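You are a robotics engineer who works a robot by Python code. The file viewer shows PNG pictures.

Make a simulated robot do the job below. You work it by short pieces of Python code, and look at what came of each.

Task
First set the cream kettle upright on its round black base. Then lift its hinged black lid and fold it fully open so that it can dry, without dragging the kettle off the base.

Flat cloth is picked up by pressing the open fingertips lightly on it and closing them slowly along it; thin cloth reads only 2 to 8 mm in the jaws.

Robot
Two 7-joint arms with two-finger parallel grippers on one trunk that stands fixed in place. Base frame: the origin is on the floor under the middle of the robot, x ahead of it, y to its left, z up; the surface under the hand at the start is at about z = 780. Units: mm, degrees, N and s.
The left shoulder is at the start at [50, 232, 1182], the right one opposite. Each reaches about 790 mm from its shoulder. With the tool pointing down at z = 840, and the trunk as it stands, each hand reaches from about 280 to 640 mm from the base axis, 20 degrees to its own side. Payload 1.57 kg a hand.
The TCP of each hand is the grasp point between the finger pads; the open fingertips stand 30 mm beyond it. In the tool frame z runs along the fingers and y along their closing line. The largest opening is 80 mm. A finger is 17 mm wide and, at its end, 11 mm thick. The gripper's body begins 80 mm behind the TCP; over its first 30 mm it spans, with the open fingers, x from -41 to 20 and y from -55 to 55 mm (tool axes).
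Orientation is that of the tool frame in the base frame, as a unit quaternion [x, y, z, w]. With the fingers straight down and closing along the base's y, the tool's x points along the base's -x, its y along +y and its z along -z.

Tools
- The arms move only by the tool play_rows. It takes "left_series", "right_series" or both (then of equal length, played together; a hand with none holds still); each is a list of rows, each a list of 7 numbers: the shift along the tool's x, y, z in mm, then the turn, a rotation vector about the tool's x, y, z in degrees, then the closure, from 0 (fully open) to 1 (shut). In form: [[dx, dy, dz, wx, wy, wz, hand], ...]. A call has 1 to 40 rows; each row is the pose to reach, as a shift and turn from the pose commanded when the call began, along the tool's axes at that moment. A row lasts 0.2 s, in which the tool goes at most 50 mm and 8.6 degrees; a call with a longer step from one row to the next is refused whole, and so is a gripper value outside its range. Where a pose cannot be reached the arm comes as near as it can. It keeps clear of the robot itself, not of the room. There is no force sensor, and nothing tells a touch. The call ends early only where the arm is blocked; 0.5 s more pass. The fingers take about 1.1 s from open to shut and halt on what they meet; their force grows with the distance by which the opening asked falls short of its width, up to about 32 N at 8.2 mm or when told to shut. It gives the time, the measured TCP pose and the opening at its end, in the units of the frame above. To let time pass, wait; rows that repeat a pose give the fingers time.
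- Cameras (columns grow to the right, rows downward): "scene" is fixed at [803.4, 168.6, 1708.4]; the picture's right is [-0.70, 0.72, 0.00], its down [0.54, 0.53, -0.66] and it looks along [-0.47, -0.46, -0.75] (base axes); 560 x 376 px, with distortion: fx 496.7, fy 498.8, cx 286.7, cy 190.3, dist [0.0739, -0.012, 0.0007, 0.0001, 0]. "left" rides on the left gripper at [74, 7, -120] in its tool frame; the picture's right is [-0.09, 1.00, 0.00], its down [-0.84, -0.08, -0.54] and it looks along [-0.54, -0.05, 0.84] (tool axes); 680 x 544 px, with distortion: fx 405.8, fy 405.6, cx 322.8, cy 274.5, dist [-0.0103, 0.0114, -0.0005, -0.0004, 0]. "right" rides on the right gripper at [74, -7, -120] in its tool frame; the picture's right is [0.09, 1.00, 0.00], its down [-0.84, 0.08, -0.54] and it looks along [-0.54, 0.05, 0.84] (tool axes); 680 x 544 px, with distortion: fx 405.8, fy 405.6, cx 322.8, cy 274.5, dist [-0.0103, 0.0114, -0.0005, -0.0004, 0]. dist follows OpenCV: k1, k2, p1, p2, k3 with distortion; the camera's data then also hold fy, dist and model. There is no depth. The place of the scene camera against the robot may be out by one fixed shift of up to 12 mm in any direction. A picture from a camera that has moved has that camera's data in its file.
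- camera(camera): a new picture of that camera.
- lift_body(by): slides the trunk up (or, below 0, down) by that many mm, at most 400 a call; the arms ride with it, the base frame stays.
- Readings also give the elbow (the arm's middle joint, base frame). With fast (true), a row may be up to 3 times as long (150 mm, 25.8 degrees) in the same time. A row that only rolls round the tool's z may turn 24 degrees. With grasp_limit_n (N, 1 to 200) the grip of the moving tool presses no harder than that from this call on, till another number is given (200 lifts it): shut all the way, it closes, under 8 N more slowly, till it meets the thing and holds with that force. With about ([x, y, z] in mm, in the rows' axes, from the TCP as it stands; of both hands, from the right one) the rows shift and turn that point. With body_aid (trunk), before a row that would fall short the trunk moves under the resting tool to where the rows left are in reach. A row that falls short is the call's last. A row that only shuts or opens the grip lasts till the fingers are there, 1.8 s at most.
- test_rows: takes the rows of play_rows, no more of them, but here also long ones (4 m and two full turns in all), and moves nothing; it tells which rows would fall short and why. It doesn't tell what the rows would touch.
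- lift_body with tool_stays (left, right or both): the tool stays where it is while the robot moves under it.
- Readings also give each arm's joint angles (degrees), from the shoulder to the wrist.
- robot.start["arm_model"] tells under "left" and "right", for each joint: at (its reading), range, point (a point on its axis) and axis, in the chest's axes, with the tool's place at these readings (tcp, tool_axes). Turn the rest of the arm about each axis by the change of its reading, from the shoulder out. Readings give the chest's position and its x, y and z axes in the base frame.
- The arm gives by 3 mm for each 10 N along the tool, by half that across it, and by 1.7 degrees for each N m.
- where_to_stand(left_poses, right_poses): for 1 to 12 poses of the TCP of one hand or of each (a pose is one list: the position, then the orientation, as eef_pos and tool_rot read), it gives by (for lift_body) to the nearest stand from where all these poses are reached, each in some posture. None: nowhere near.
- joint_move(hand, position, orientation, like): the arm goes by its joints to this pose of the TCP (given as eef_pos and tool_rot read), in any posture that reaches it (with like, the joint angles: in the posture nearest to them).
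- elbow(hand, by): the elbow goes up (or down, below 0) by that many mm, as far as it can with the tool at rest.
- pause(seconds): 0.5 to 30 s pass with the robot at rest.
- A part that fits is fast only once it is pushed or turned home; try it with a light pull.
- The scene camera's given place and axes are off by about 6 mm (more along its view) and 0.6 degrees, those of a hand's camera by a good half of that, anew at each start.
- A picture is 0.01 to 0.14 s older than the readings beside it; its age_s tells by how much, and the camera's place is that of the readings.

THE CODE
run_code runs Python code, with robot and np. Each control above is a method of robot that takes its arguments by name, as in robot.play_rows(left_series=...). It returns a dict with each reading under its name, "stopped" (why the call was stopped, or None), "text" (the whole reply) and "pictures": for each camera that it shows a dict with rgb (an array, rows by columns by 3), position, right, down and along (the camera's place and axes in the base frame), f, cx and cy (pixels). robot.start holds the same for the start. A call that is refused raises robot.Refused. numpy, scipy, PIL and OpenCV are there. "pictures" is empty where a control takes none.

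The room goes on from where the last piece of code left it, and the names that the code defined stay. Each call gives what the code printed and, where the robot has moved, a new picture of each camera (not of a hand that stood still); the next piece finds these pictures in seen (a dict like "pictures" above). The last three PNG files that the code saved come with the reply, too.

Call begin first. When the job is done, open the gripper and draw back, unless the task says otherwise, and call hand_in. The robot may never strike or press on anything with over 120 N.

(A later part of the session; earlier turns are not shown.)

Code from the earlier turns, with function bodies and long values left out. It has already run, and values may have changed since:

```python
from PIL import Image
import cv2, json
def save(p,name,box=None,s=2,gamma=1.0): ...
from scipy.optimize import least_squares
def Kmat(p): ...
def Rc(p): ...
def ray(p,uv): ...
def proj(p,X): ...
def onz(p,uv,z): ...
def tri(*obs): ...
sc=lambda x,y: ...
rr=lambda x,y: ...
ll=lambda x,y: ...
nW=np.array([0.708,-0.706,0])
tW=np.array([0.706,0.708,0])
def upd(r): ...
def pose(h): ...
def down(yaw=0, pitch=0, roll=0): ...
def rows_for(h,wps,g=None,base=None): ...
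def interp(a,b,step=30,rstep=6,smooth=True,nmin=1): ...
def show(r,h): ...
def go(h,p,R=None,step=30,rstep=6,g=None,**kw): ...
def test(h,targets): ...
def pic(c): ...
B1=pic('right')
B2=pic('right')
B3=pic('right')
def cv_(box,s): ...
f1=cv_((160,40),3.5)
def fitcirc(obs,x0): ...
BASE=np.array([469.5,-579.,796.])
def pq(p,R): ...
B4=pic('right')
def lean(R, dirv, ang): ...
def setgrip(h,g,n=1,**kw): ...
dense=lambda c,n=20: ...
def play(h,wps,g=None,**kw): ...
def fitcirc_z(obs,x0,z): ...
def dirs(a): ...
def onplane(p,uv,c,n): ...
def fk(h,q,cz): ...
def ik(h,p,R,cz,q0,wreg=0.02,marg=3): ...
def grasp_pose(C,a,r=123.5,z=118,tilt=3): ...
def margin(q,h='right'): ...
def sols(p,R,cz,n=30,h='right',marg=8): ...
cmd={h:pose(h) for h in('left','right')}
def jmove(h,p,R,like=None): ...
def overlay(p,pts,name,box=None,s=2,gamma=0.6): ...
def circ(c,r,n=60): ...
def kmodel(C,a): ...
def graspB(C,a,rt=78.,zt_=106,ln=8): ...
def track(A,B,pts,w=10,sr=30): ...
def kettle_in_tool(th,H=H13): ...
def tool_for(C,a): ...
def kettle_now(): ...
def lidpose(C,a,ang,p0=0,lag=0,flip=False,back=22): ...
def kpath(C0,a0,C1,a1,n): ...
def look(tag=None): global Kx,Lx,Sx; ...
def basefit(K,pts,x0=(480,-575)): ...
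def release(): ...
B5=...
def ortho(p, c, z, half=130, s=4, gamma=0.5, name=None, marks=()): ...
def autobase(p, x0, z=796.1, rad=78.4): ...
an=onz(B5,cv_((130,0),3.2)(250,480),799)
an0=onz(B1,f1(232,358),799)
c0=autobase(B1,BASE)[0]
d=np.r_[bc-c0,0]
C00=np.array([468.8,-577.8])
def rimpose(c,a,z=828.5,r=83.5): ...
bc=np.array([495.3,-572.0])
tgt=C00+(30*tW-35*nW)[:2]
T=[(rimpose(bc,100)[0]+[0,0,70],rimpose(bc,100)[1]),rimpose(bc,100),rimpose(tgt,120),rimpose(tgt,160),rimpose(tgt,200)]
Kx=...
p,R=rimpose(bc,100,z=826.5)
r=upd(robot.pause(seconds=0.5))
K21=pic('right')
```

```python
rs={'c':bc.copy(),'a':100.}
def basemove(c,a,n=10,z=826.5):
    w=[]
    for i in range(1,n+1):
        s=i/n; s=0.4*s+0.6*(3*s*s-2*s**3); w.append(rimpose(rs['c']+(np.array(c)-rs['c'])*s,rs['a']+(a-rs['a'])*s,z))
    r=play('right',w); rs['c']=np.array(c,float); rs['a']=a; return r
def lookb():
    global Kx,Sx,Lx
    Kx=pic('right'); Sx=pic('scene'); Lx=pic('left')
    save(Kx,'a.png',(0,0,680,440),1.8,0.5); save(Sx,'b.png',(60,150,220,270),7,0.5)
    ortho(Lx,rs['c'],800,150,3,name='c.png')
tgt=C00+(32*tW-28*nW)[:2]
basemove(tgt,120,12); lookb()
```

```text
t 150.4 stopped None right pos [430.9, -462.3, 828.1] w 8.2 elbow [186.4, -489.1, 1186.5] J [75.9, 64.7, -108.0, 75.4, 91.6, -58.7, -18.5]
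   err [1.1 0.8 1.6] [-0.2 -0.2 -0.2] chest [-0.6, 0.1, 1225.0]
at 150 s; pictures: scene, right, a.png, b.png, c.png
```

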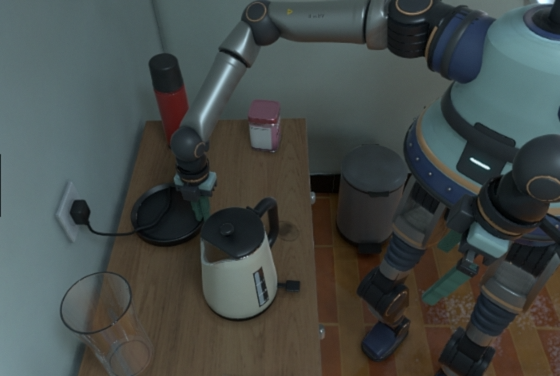

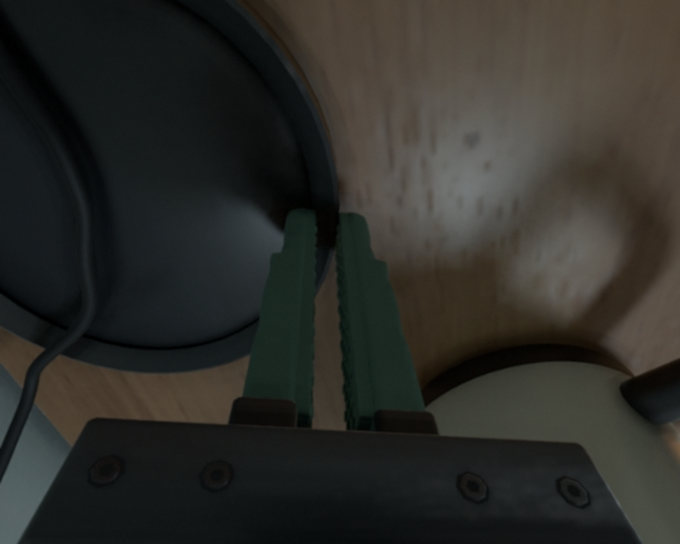

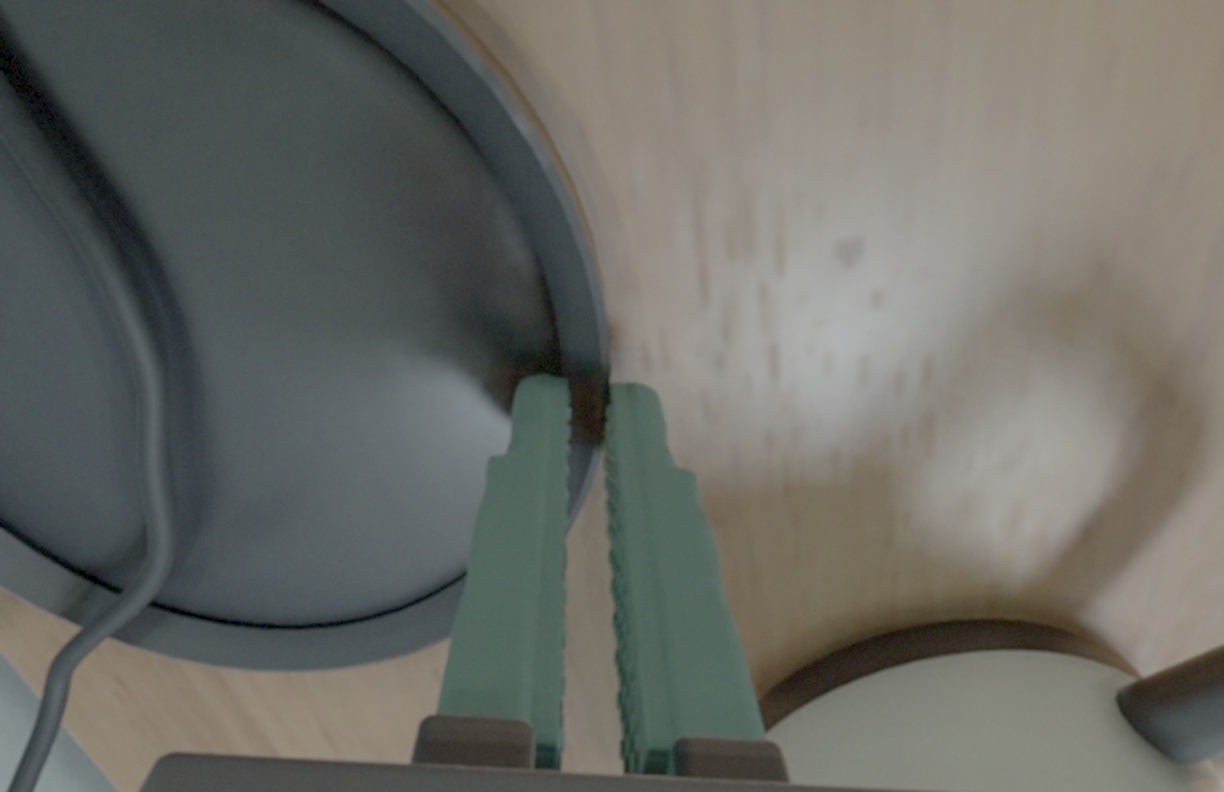

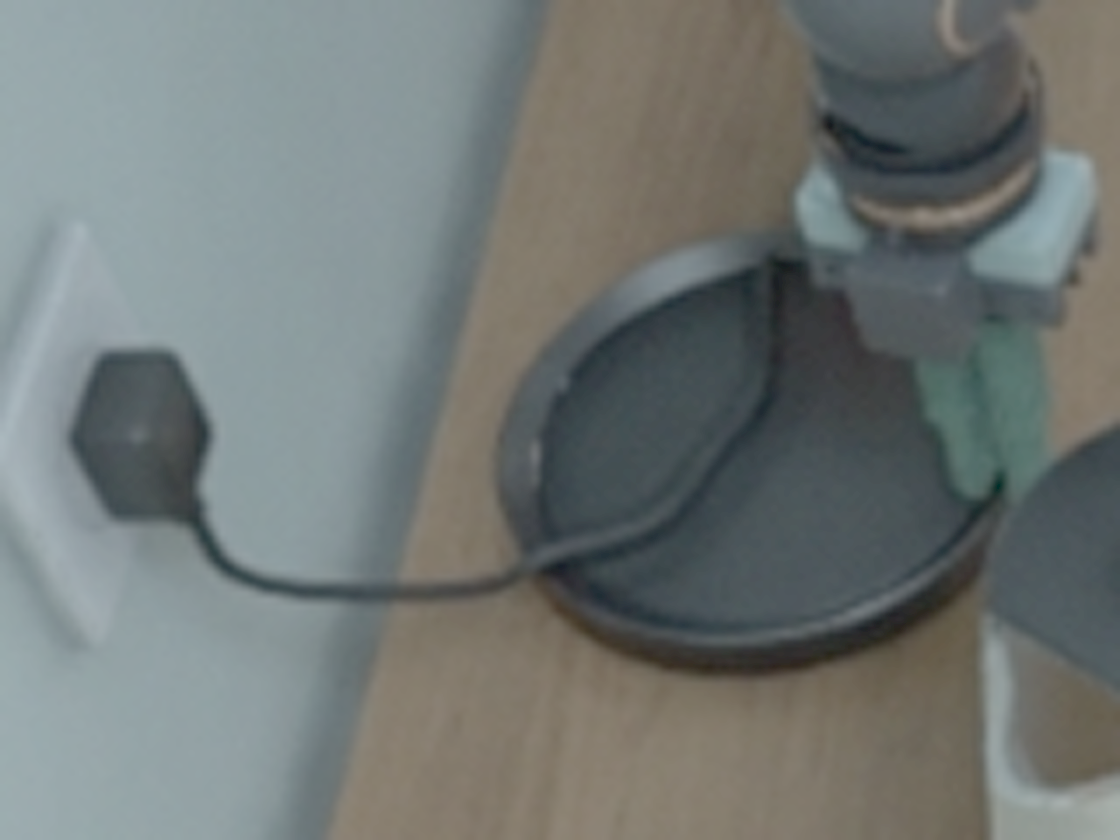

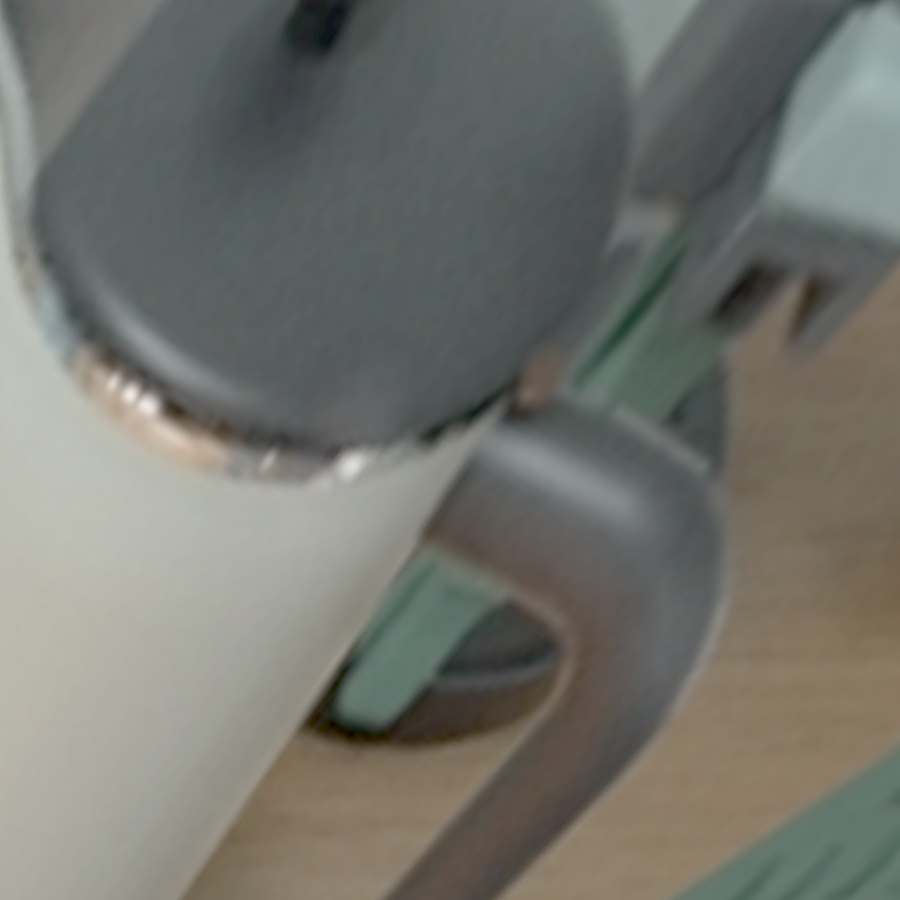

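```python
tgt=C00+(40*tW-22*nW)[:2]
basemove(tgt,120,5)
setgrip('right',0.62,2,grasp_limit_n=200)
go('right',cmd['right'][0]+[0,0,70])
def viewbase(c,yaw=-45,h=925,g=0.0):
    u,v=dirs(yaw); go('right',np.array([c[0],c[1],h])-20*u,down(yaw,5),g=g)
    global Bx,Sx,bc
    Bx=pic('right'); Sx=pic('scene'); o=autobase(Bx,c); bc=o[0]; d=np.r_[bc-C00,0]
    print(o,'shift t,n,abs',round(d@tW,1),round(d@nW,1),round(np.linalg.norm(d),1))
    ortho(Bx,bc,799,130,4,name='a.png',marks=[circ([*bc,0],78.4,72)]); save(Sx,'b.png',(60,150,220,270),7,0.5)
def fromortho(x,y,c=None,half=130,s=4):
    c=bc if c is None else c
    return np.array([c[0],c[1],0])+(half-x/s)*tW+(half-y/s)*nW
viewbase(tgt)
```

```text
t 151.7 stopped None right pos [438.7, -463.1, 828.5] w 8.1 elbow [194.5, -487.1, 1185.8] J [75.7, 63.0, -107.5, 73.0, 92.6, -59.5, -19.2]
   err [-1.  -1.5  2. ] [-0.   0.1 -0.6] chest [-0.5, 0.6, 1226.3]
t 152.7 stopped None right pos [440.6, -460.7, 826.4] w 30.3 elbow [195.5, -484.6, 1184.4] J [75.5, 62.5, -107.4, 72.4, 92.7, -59.4, -19.8]
   err [ 0.9  0.9 -0.1] [-0.1  0.3  0. ] chest [0.0, 0.3, 1226.1]
t 153.9 stopped None right pos [438.5, -462.4, 896.8] w 30.3 elbow [177.6, -501.1, 1205.0] J [83.1, 68.6, -103.8, 80.7, 90.6, -69.6, -17.6]
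   err [-1.2 -0.8  0.3] [-0.   0.1  0. ] chest [-0.1, 0.4, 1226.1]
t 158.0 stopped None right pos [468.3, -519.4, 926.8] w 80.0 elbow [179.0, -499.3, 1213.2] J [85.5, 67.7, -102.6, 70.4, 90.1, -70.1, 48.6]
   err [1.  0.4 1.8] [-0.1 -0.3 -0.1] chest [-0.8, -0.1, 1228.8]
(array([ 478.6, -535.6]), 85, np.float64(0.5512647053949138)) shift t,n,abs 36.7 -22.9 43.3
at 158 s; pictures: scene, right, a.png, b.png
```

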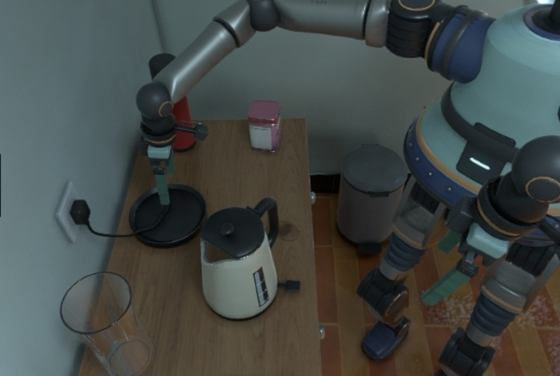

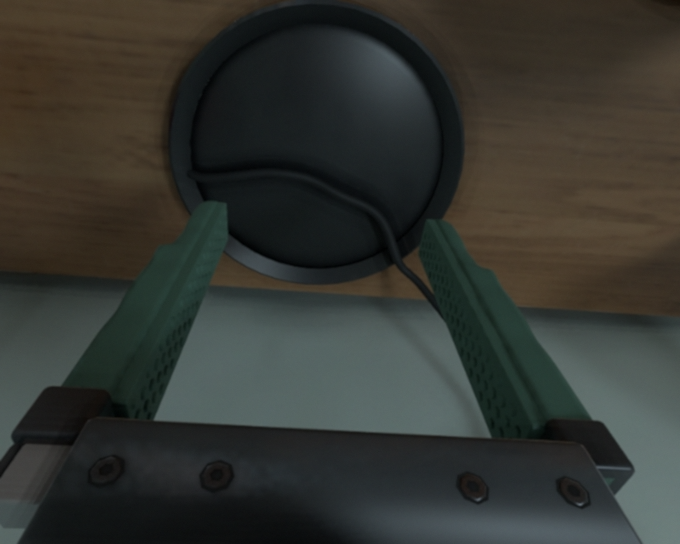

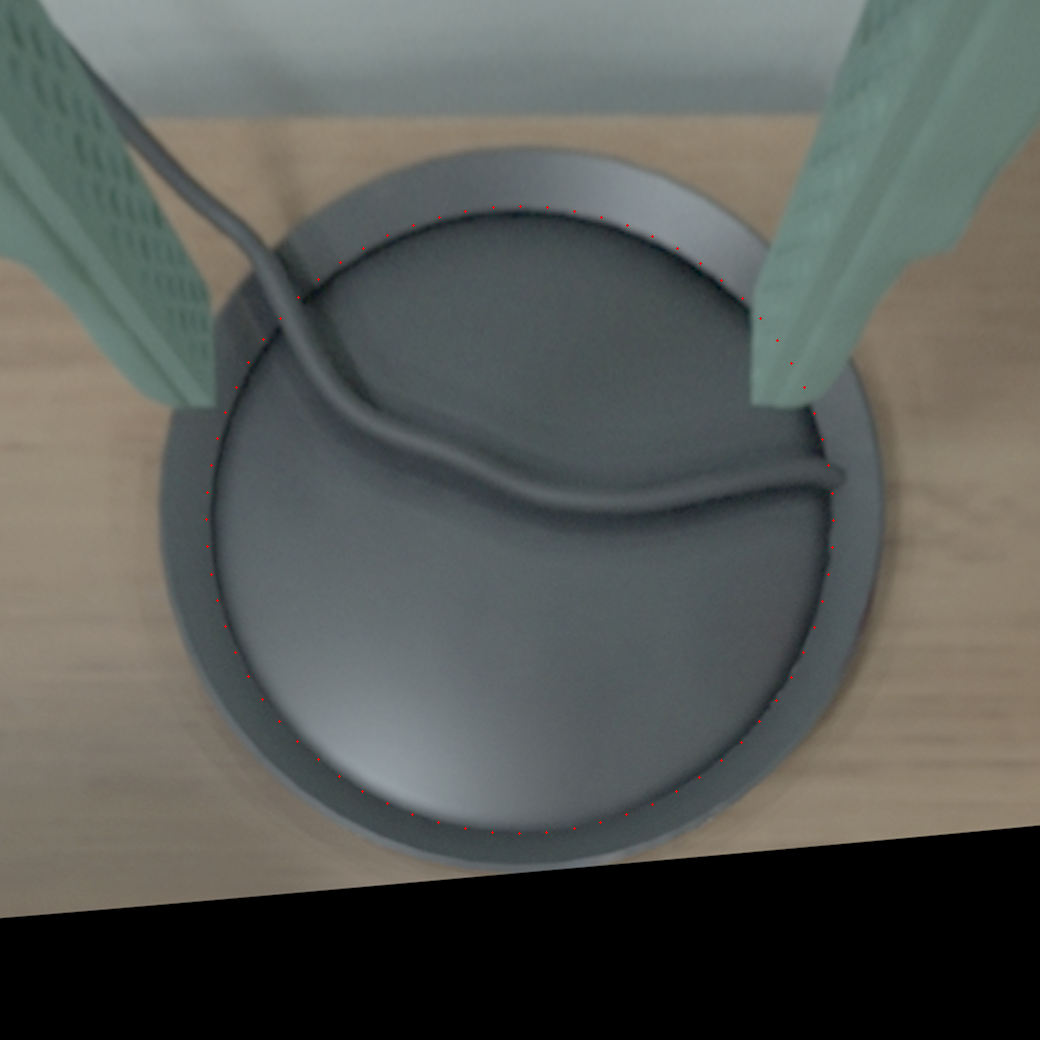

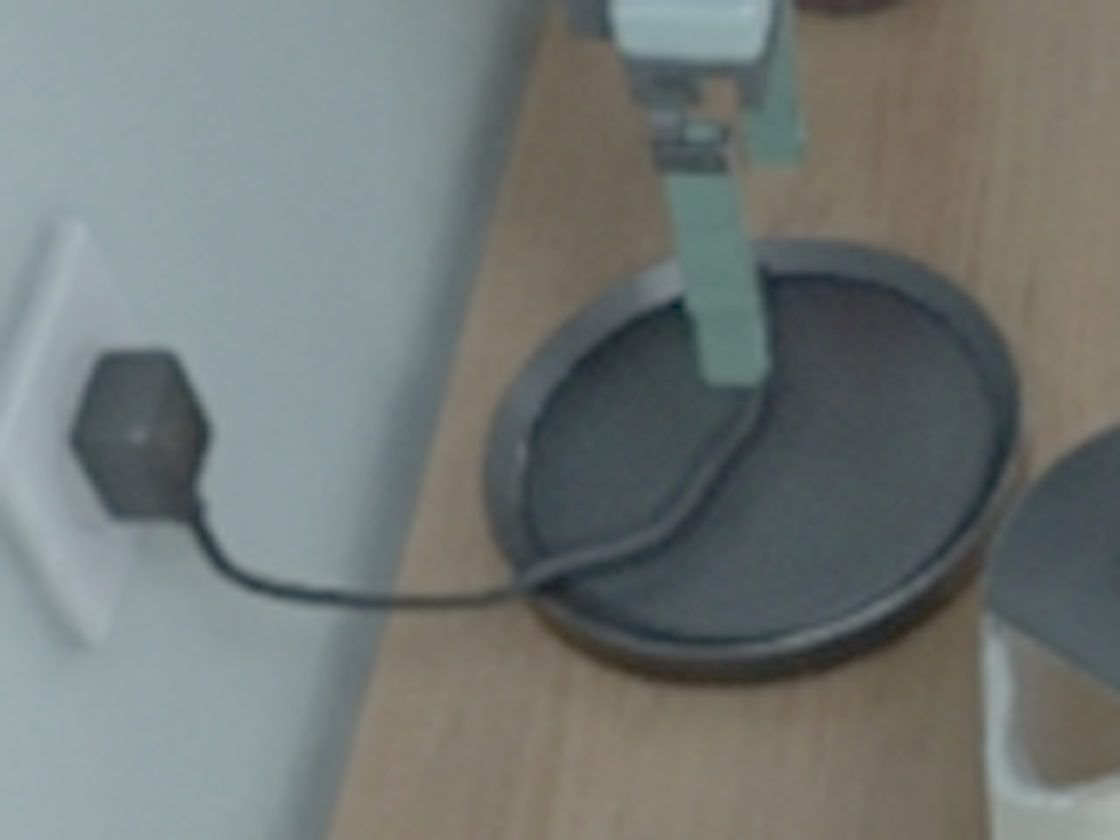

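```python
B6=Bx
P0=fromortho(565,497); print(P0)
Rc0=down(43)
go('right',P0+[0,0,880],Rc0,g=0.72)
go('right',P0+[0,0,840],Rc0,step=15)
go('right',P0+[0,0,827.3],Rc0,step=5)
Kx=pic('right'); save(Kx,'a.png',(100,0,560,440),2.4,0.5)
setgrip('right',1.0,2,grasp_limit_n=15)
r=upd(robot.pause(seconds=0.5)); show(r,'right')
Kx=pic('right'); save(Kx,'b.png',(100,0,560,440),2.4,0.5)
```

```text
[ 474.7 -547.7    0. ]
t 162.4 stopped None right pos [474.0, -547.6, 880.7] w 22.1 elbow [214.1, -472.9, 1184.9] J [76.9, 58.5, -99.8, 47.8, 99.2, -69.9, -54.8]
   err [-0.7  0.1  0.7] [-0.1 -0.  -0.1] chest [0.2, 0.9, 1227.5]
t 163.6 stopped None right pos [474.1, -547.1, 841.0] w 22.1 elbow [227.6, -460.5, 1166.4] J [70.9, 54.3, -98.2, 40.8, 101.1, -66.1, -58.0]
   err [-0.6  0.6  1. ] [-0.1 -0.1 -0.1] chest [0.3, 0.9, 1227.5]
t 164.7 stopped None right pos [475.6, -547.9, 828.0] w 22.1 elbow [231.9, -450.7, 1154.5] J [68.8, 52.6, -97.5, 37.8, 101.8, -65.0, -59.4]
   err [ 0.9 -0.2  0.7] [-0.3  0.   0.1] chest [0.2, 0.9, 1227.5]
t 166.3 stopped None right pos [475.7, -547.5, 828.0] w 5.4 elbow [231.9, -450.7, 1154.5] J [68.8, 52.6, -97.5, 37.9, 101.8, -65.0, -59.3]
   err [1.  0.2 0.7] [ 0.  -0.1 -0.2] chest [0.2, 0.9, 1227.5]
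t 166.8 stopped None right pos [475.7, -547.5, 828.1] w 5.4 elbow [231.9, -450.7, 1154.5] J [68.8, 52.6, -97.5, 37.9, 101.8, -65.0, -59.3]
   err [1.  0.2 0.8] [ 0.  -0.1 -0.2] chest [0.2, 0.9, 1227.5]
at 167 s; pictures: scene, right, a.png, b.png
```

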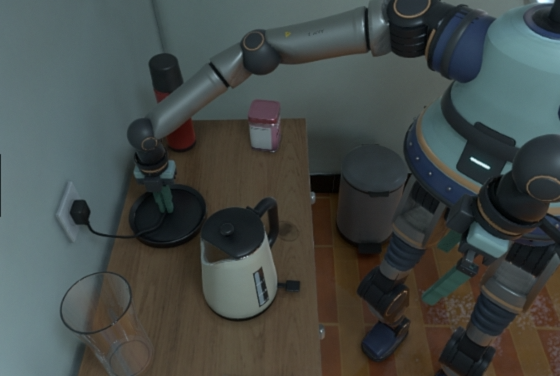

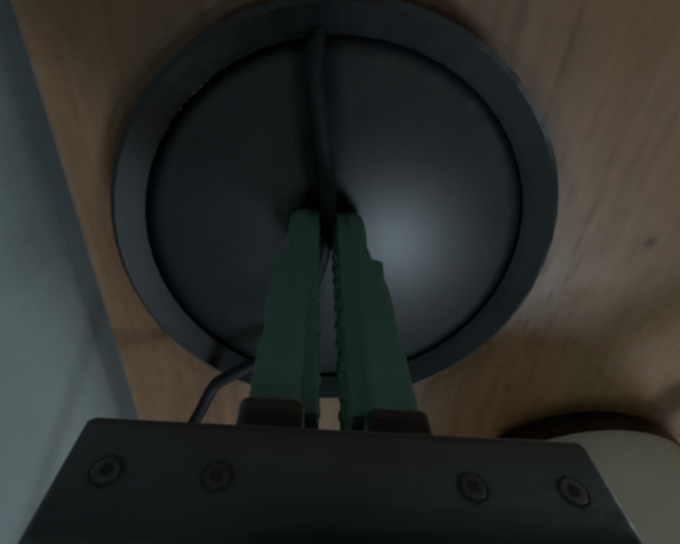

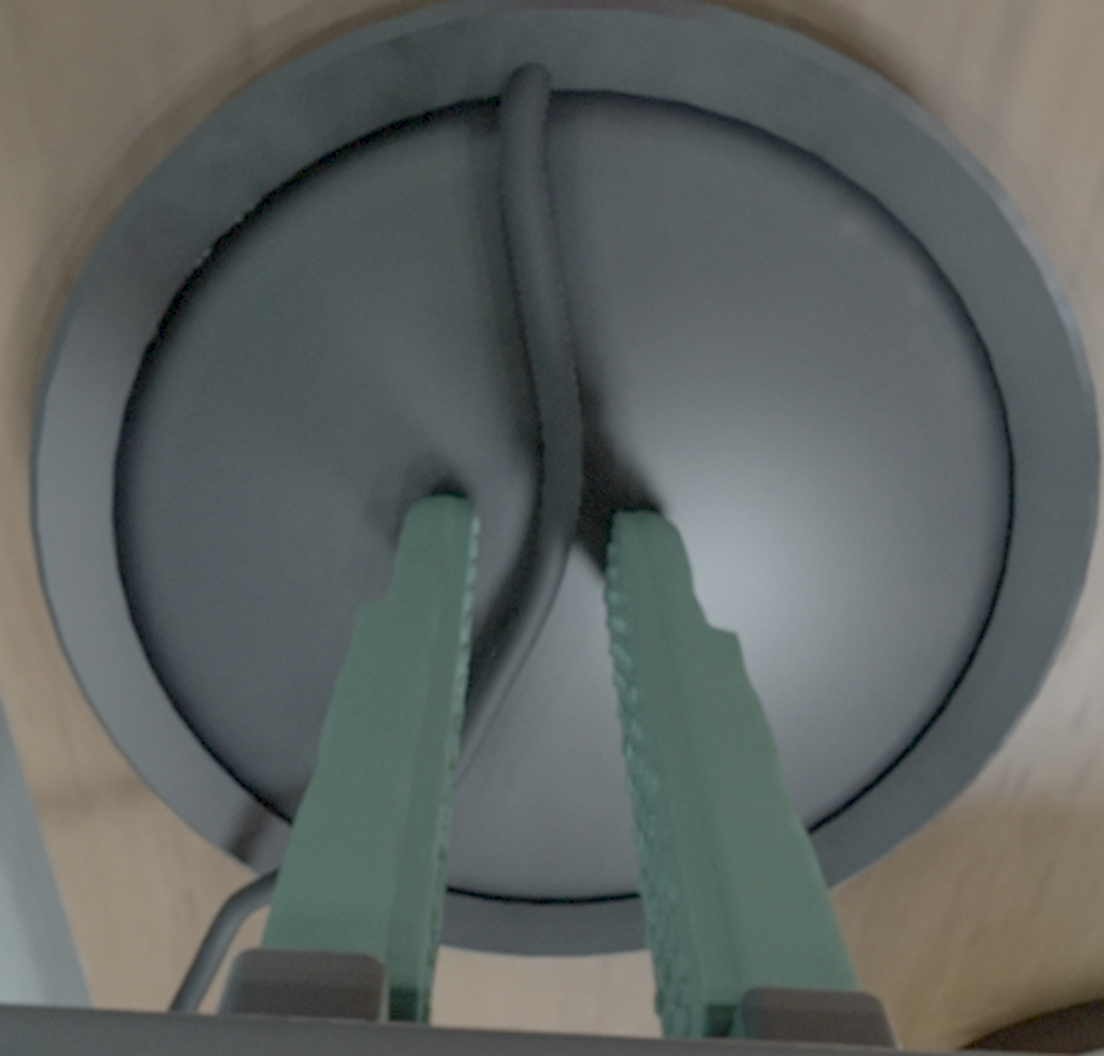

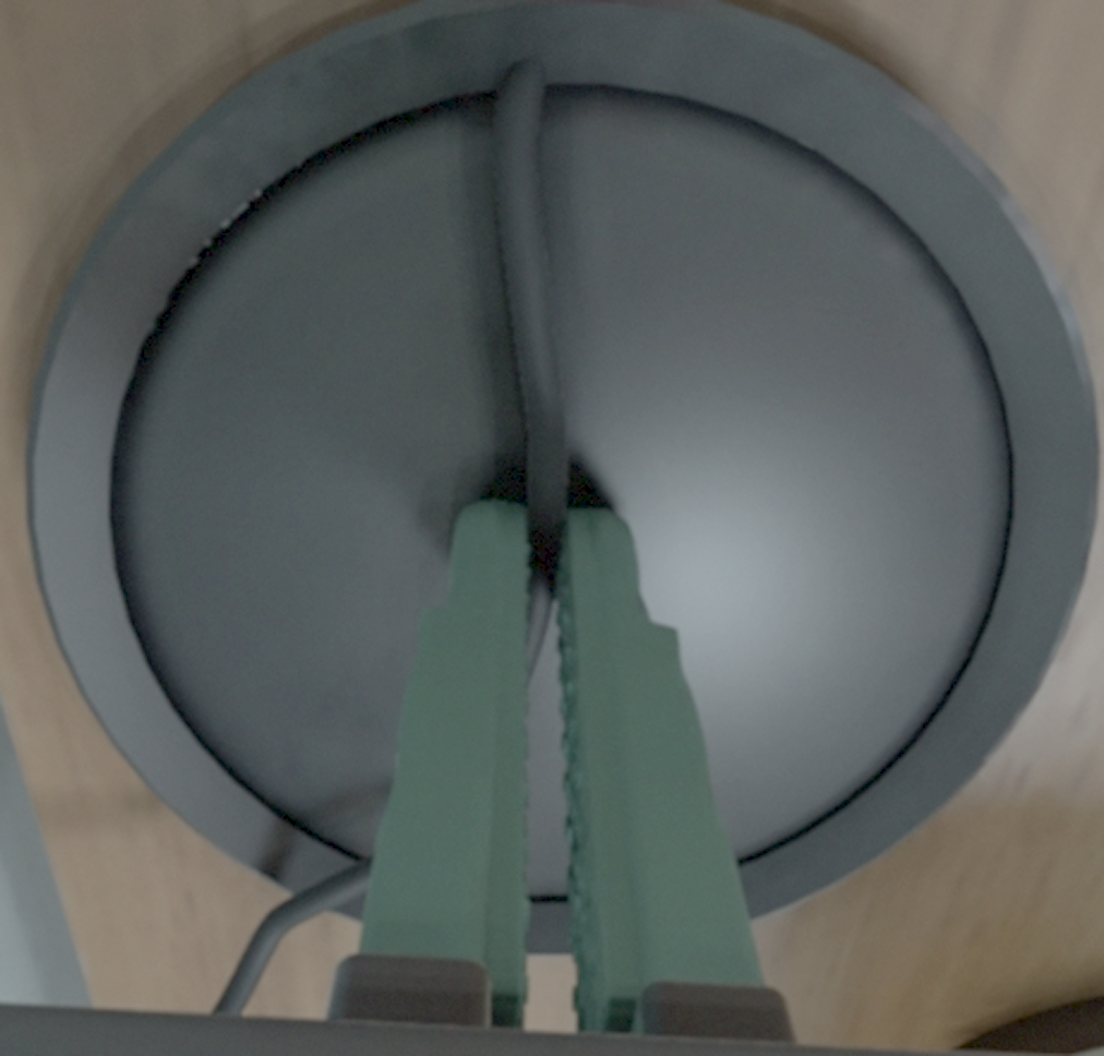

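```python
A0=fromortho(875,474); rel=P0-A0; L0=np.linalg.norm(rel); a00=np.degrees(np.arctan2(rel[1],rel[0])); print(A0,L0,a00)
def swingpose(th,rad,tipz,dyaw,ln=0):
    u,v=dirs(a00-th); tip=A0+rad*u+[0,0,tipz]; R=down(43-dyaw)
    if ln: R=lean(R,nW,ln)
    return tip-30*R.apply([0,0,1]),R
def lookc():
    global Kx,Sx
    Kx=pic('right'); Sx=pic('scene'); o=autobase(Kx,bc); d=np.r_[o[0]-C00,0]; print(o,'shift t,n,abs',round(d@tW,1),round(d@nW,1),round(np.linalg.norm(d),1))
    save(Kx,'a.png',(100,0,680,440),2.2,0.5); save(Sx,'b.png',(60,150,220,270),7,0.5)
go('right',*swingpose(8,L0-3,815,8),step=6)
go('right',*swingpose(30,L0-4,818,30),step=8,rstep=5)
lookc()
```

```text
[ 424.  -606.6    0. ] 77.70135588424445 49.32424341010064
t 168.1 stopped None right pos [479.0, -557.8, 843.3] w 5.4 elbow [234.4, -452.6, 1156.6] J [70.4, 51.5, -96.5, 33.5, 102.1, -67.9, -54.9]
   err [-1.1 -0.5 -1.7] [0.3 0.1 0.3] chest [0.3, 0.8, 1227.5]
EXTRA ['right hand out of reach, approached as far as the arm can: row 5 (row 5: joint 4 at its end (1 is at the shoulder); short by 6.0 mm and 4.0 degrees)']
t 169.6 stopped None right pos [487.4, -574.1, 848.0] w 5.4 elbow [273.1, -400.9, 1139.5] J [69.2, 38.2, -100.6, 4.5, 112.5, -71.9, -55.4]
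   err [-6.2  8.1  0. ] [-0.1 -0.1  6.6] chest [-0.7, -0.4, 1227.8]
Traceback (most recent call last):
  File "code51", line 12, in <module>
    go('right',*swingpose(30,L0-4,818,30),step=8,rstep=5)
    ~~^^^^^^^^^^^^^^^^^^^^^^^^^^^^^^^^^^^^^^^^^^^^^^^^^^^
  File "code3", line 47, in go
    return play(h,interp(cmd[h],(p,R),step,rstep),g,**kw)
  File "code16", line 12, in play
    show(r,h); cmd[h]=pose(h); raise RuntimeError('fell short / stopped')
                               ^^^^^^^^^^^^^^^^^^^^^^^^^^^^^^^^^^^^^^^^^^
RuntimeError: fell short / stopped
at 170 s; pictures: scene, right
```

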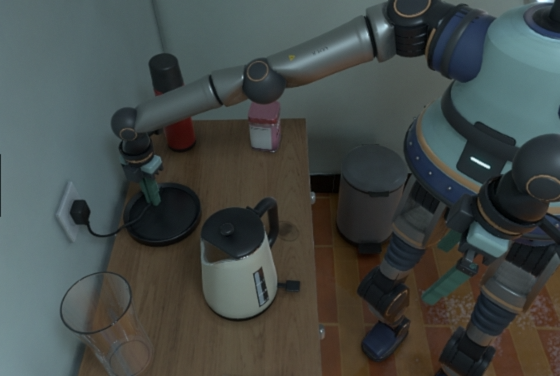

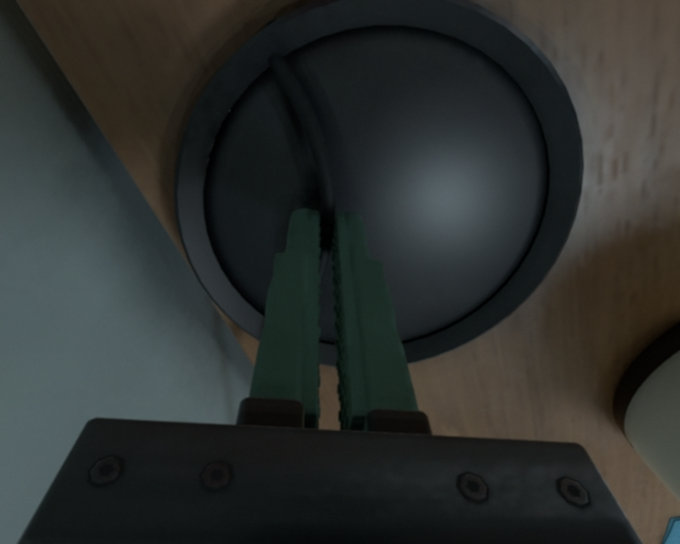

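```python
bc=np.array([483.,-548.]); lookc(); bc=autobase(Kx,bc)[0]
ortho(Kx,bc,800,130,4,name='c.png',marks=[circ([*bc,0],78.4,72)])
```

```text
(array([ 484.3, -547.3]), 77, np.float64(0.922537533740794)) shift t,n,abs 32.5 -10.6 34.2
at 170 s; pictures: a.png, b.png, c.png
```

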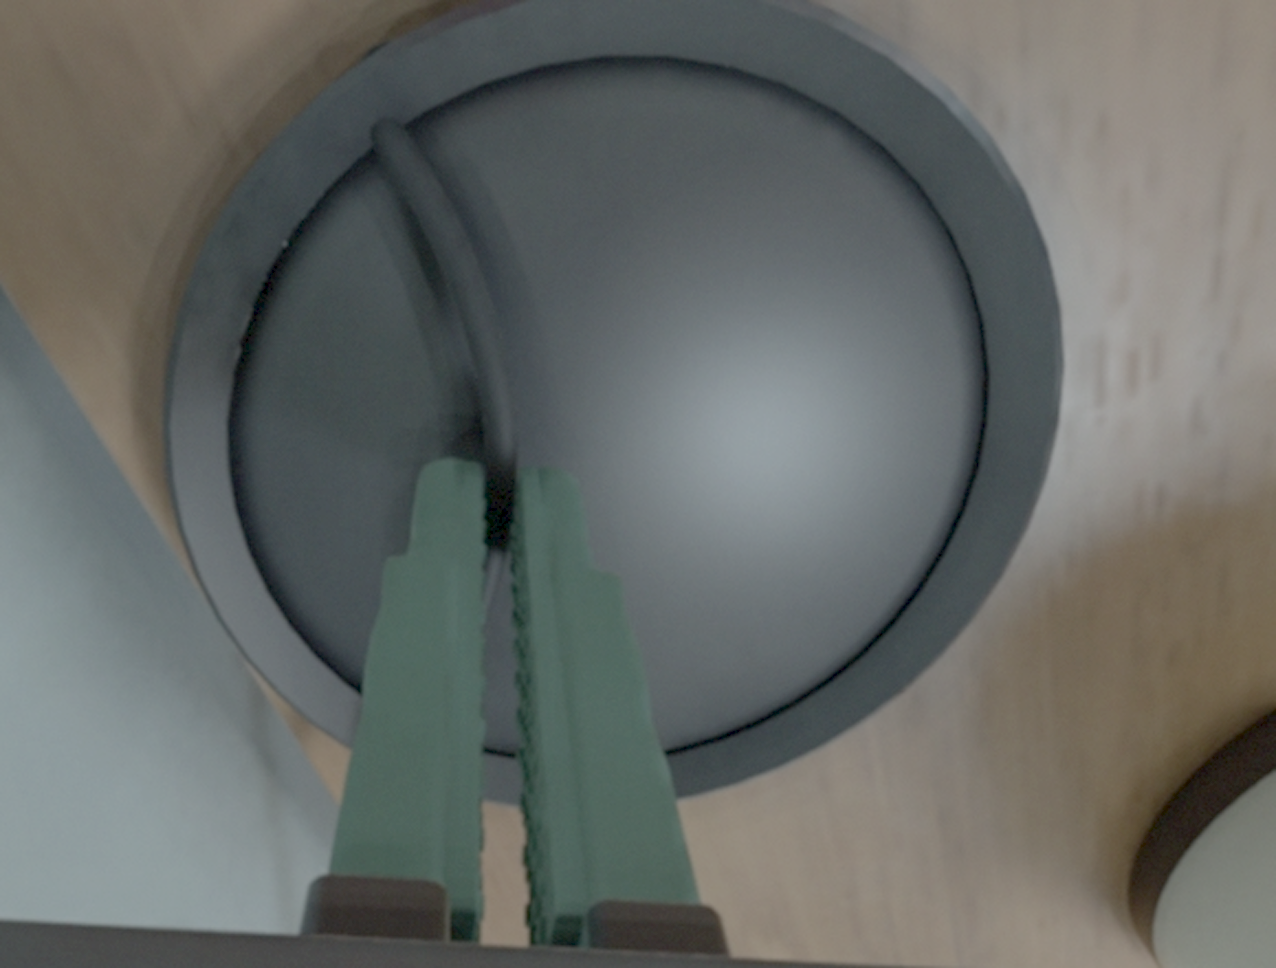

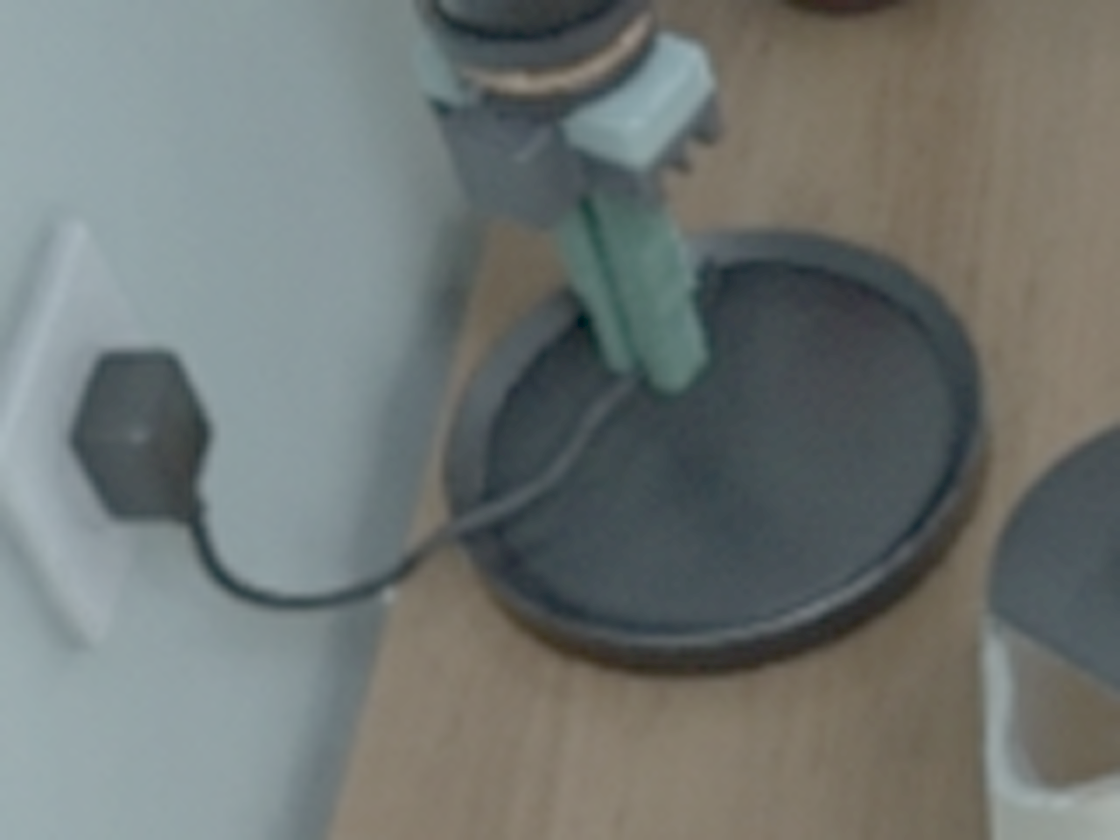

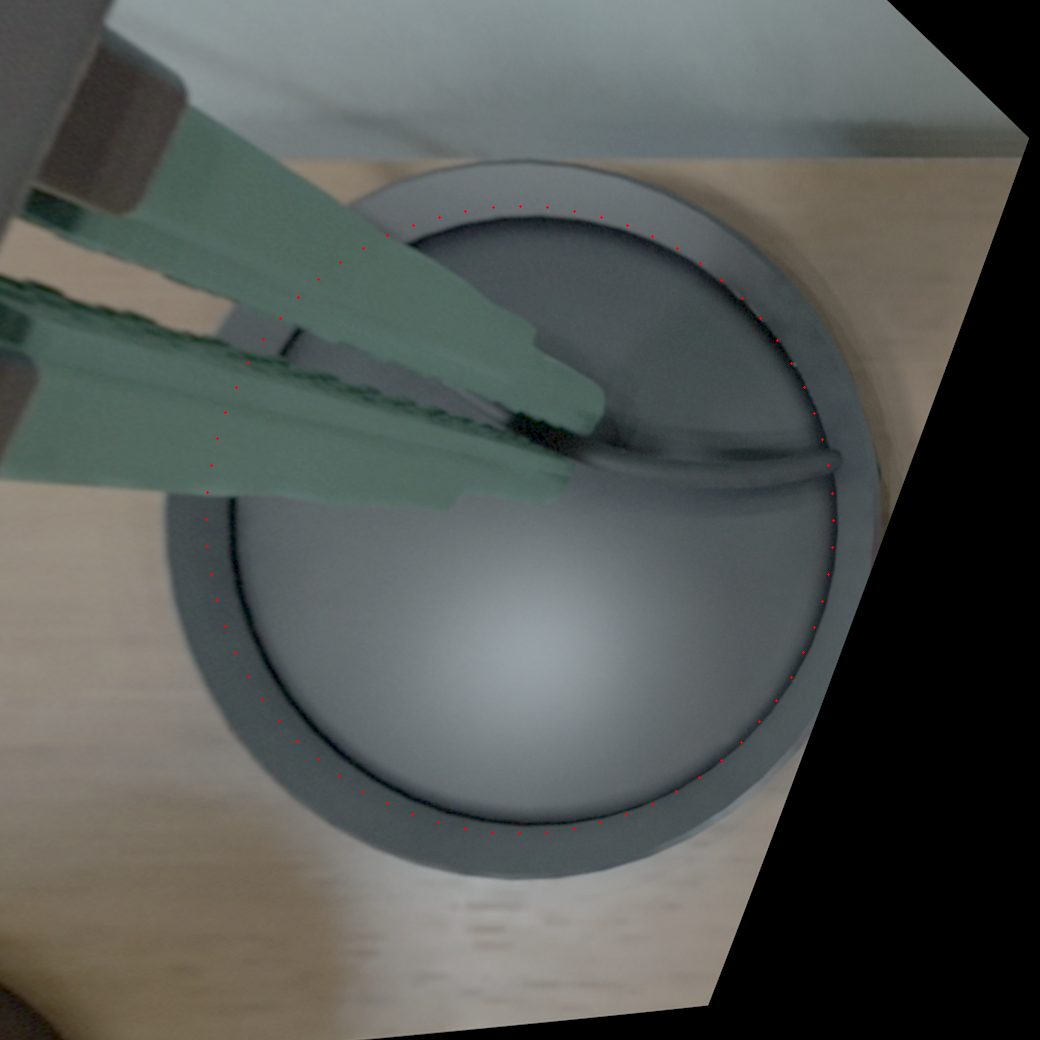

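```python
go('right',*swingpose(10,L0-3,808,10),step=6,rstep=4)
setgrip('right',0.72,2,grasp_limit_n=200)
go('right',cmd['right'][0]+[-20,20,70])
r=upd(robot.lift_body(by=-80,tool_stays='right')); cmd={h:pose(h) for h in('left','right')}; show(r,'right')
viewbase(bc+np.array([-2,4]))
```

```text
t 170.9 stopped None right pos [483.3, -560.2, 837.8] w 5.4 elbow [246.7, -437.5, 1149.5] J [69.7, 48.1, -98.0, 27.2, 104.8, -67.9, -55.6]
   err [ 1.5 -0.9 -0.2] [ 0.1  0.4 -0.2] chest [-0.4, -0.2, 1227.6]
t 171.9 stopped None right pos [483.3, -560.1, 837.9] w 22.3 elbow [246.7, -437.5, 1149.5] J [69.7, 48.1, -98.0, 27.2, 104.8, -67.9, -55.6]
   err [ 1.5 -0.8 -0.1] [ 0.1  0.4 -0.2] chest [-0.4, -0.1, 1227.5]
t 173.2 stopped None right pos [464.2, -539.2, 906.6] w 22.3 elbow [196.1, -488.1, 1203.9] J [85.9, 63.8, -106.5, 58.3, 99.3, -72.2, -39.4]
   err [ 2.4  0.1 -1.4] [ 0.   0.4 -0.2] chest [-0.7, 0.8, 1219.3]
t 175.1 stopped None right pos [463.4, -538.2, 907.9] w 22.3 elbow [181.8, -495.2, 1146.7] J [96.1, 66.9, -104.5, 62.6, 96.3, -83.5, -37.7]
   err [0. 0. 0.] [0. 0. 0.] chest [-0.7, -0.6, 1140.2]
t 178.9 stopped None right pos [467.0, -530.2, 924.1] w 79.9 elbow [169.2, -499.6, 1158.0] J [95.0, 70.0, -99.6, 71.0, 89.8, -82.2, 46.3]
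   err [-1.1 -1.  -0.9] [ 0.3 -0.2 -0.2] chest [-0.7, 0.9, 1146.5]
(array([ 487.4, -543.2]), 83, np.float64(0.6908837453191552)) shift t,n,abs 37.6 -11.2 39.3
at 179 s; pictures: scene, right, left, a.png, b.png
```

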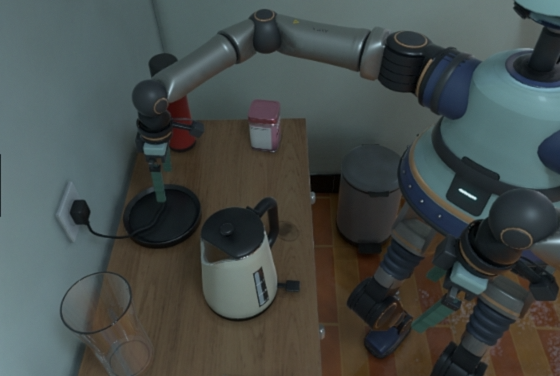

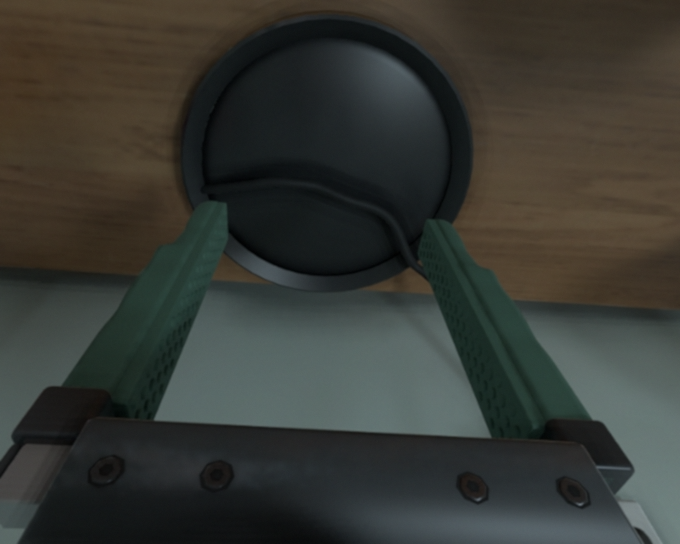

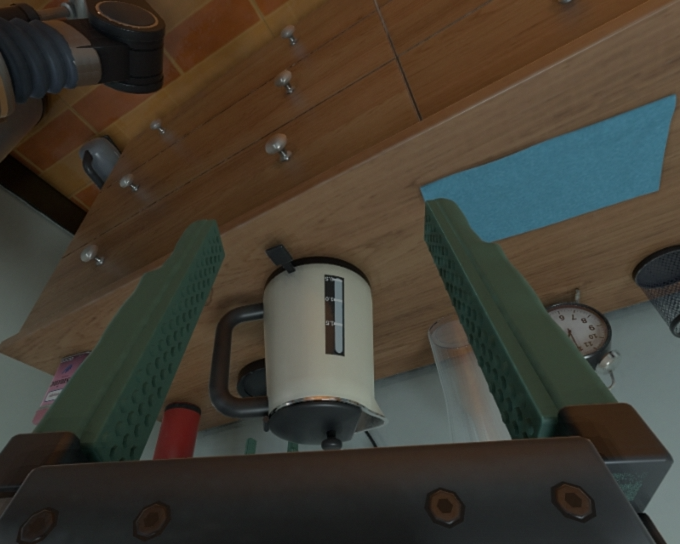

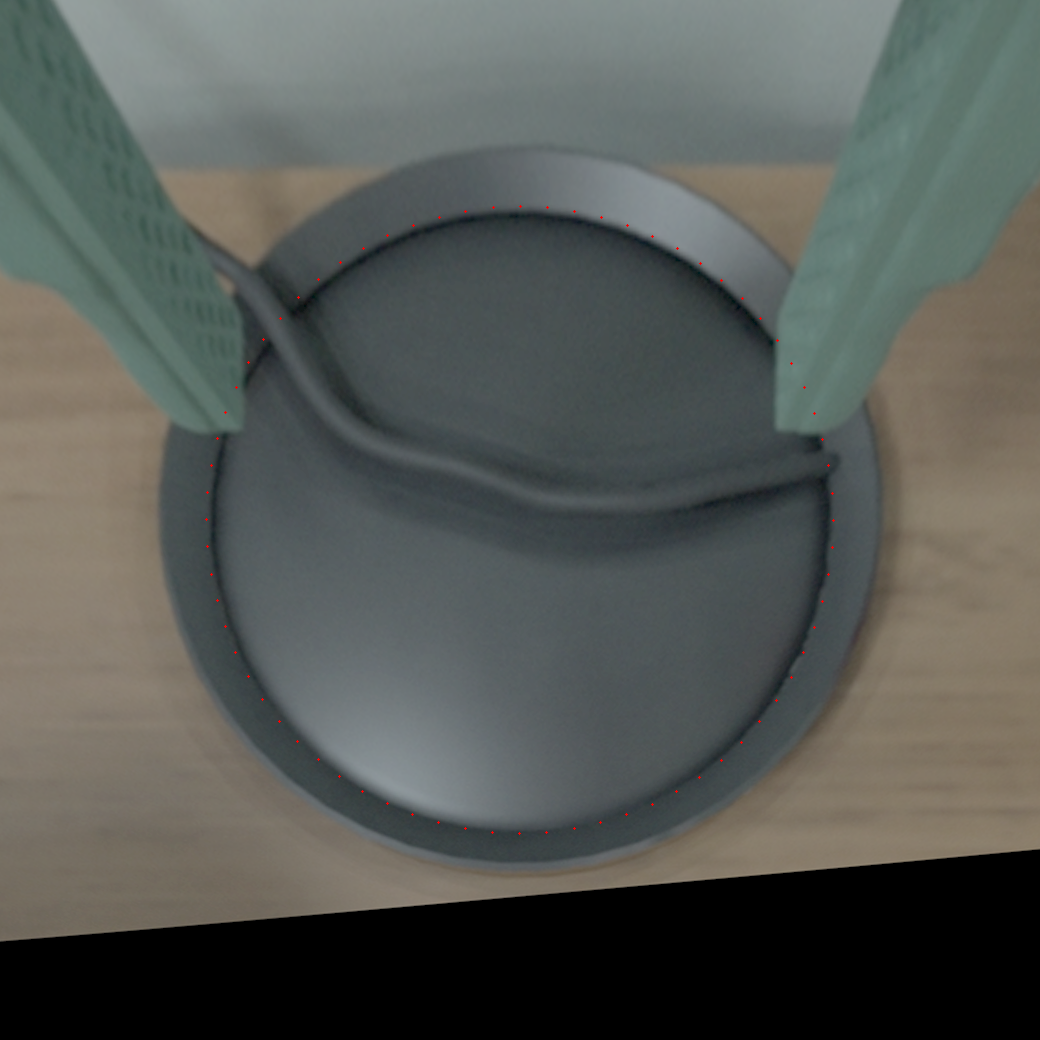

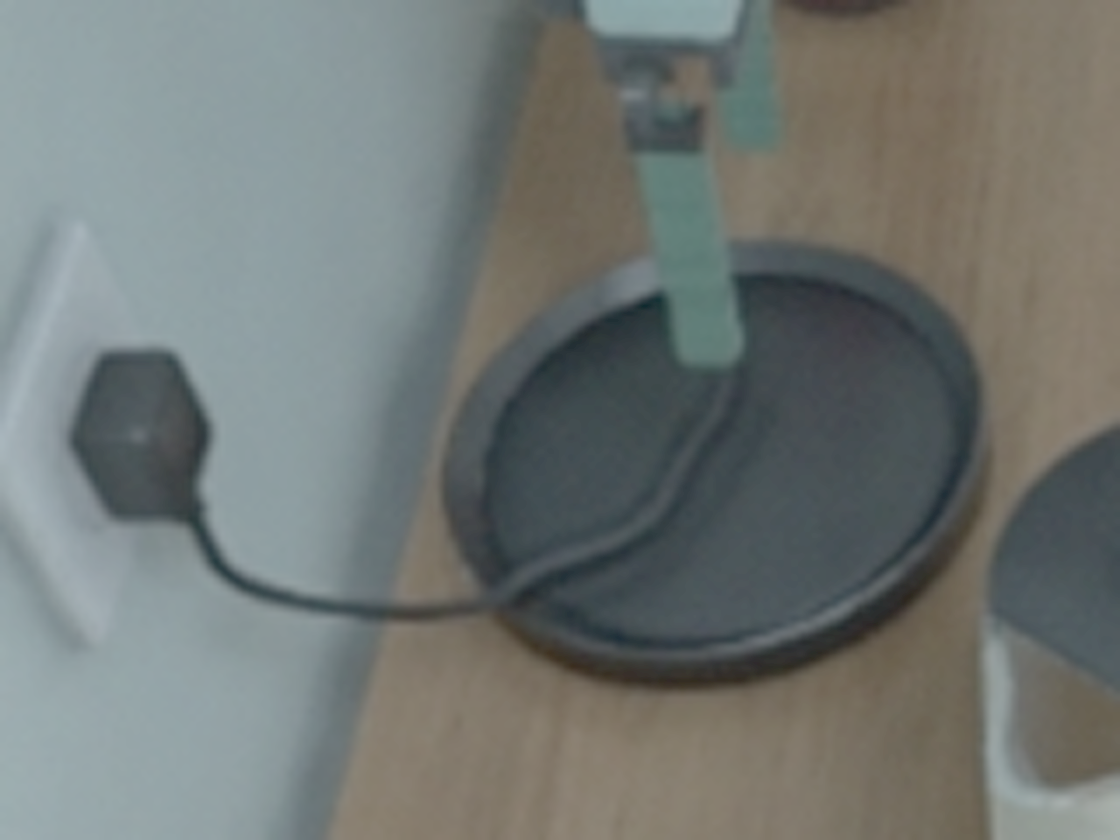

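```python
B7=Bx
def local(x,y,c=None,anc=10.3):
    c=bc if c is None else c
    a=np.radians(anc); return np.array([c[0],c[1],0])+(x*np.cos(a)+y*np.sin(a))*tW+(-x*np.sin(a)+y*np.cos(a))*nW
mid=local(-42-0.643*24,0.766*24)
Rs=down(15.3)
r=test('right',[(mid+[0,0,880],Rs),(mid+[0,0,827],Rs)])
go('right',mid+[0,0,880],Rs,g=0.0); go('right',mid+[0,0,845],Rs,step=12)
Kx=pic('right'); p,R=pose('right')
tips=[p-[0,0,17.5]+R.apply([x,y,30]) for y in (-40,40,-51,51) for x in np.linspace(-8.5,8.5,6)]
overlay(Kx,[np.array(tips)],'a.png',(100,0,680,440),2.2,0.5)
```

```text
7 every row is in reach
t 182.1 stopped None right pos [469.8, -600.9, 880.7] w 79.9 elbow [219.3, -473.1, 1131.7] J [84.4, 59.2, -95.0, 37.0, 96.0, -81.9, -37.9]
   err [-0.1  0.   0.7] [-0.1  0.1  0.1] chest [-0.7, 1.0, 1146.5]
t 183.1 stopped None right pos [470.8, -601.7, 844.3] w 79.9 elbow [225.2, -468.7, 1112.3] J [79.1, 56.9, -93.7, 33.3, 97.4, -78.0, -39.5]
   err [ 0.9 -0.8 -0.7] [-0.1  0.1 -0. ] chest [-0.6, 1.0, 1146.5]
at 183 s; pictures: scene, right, a.png
```

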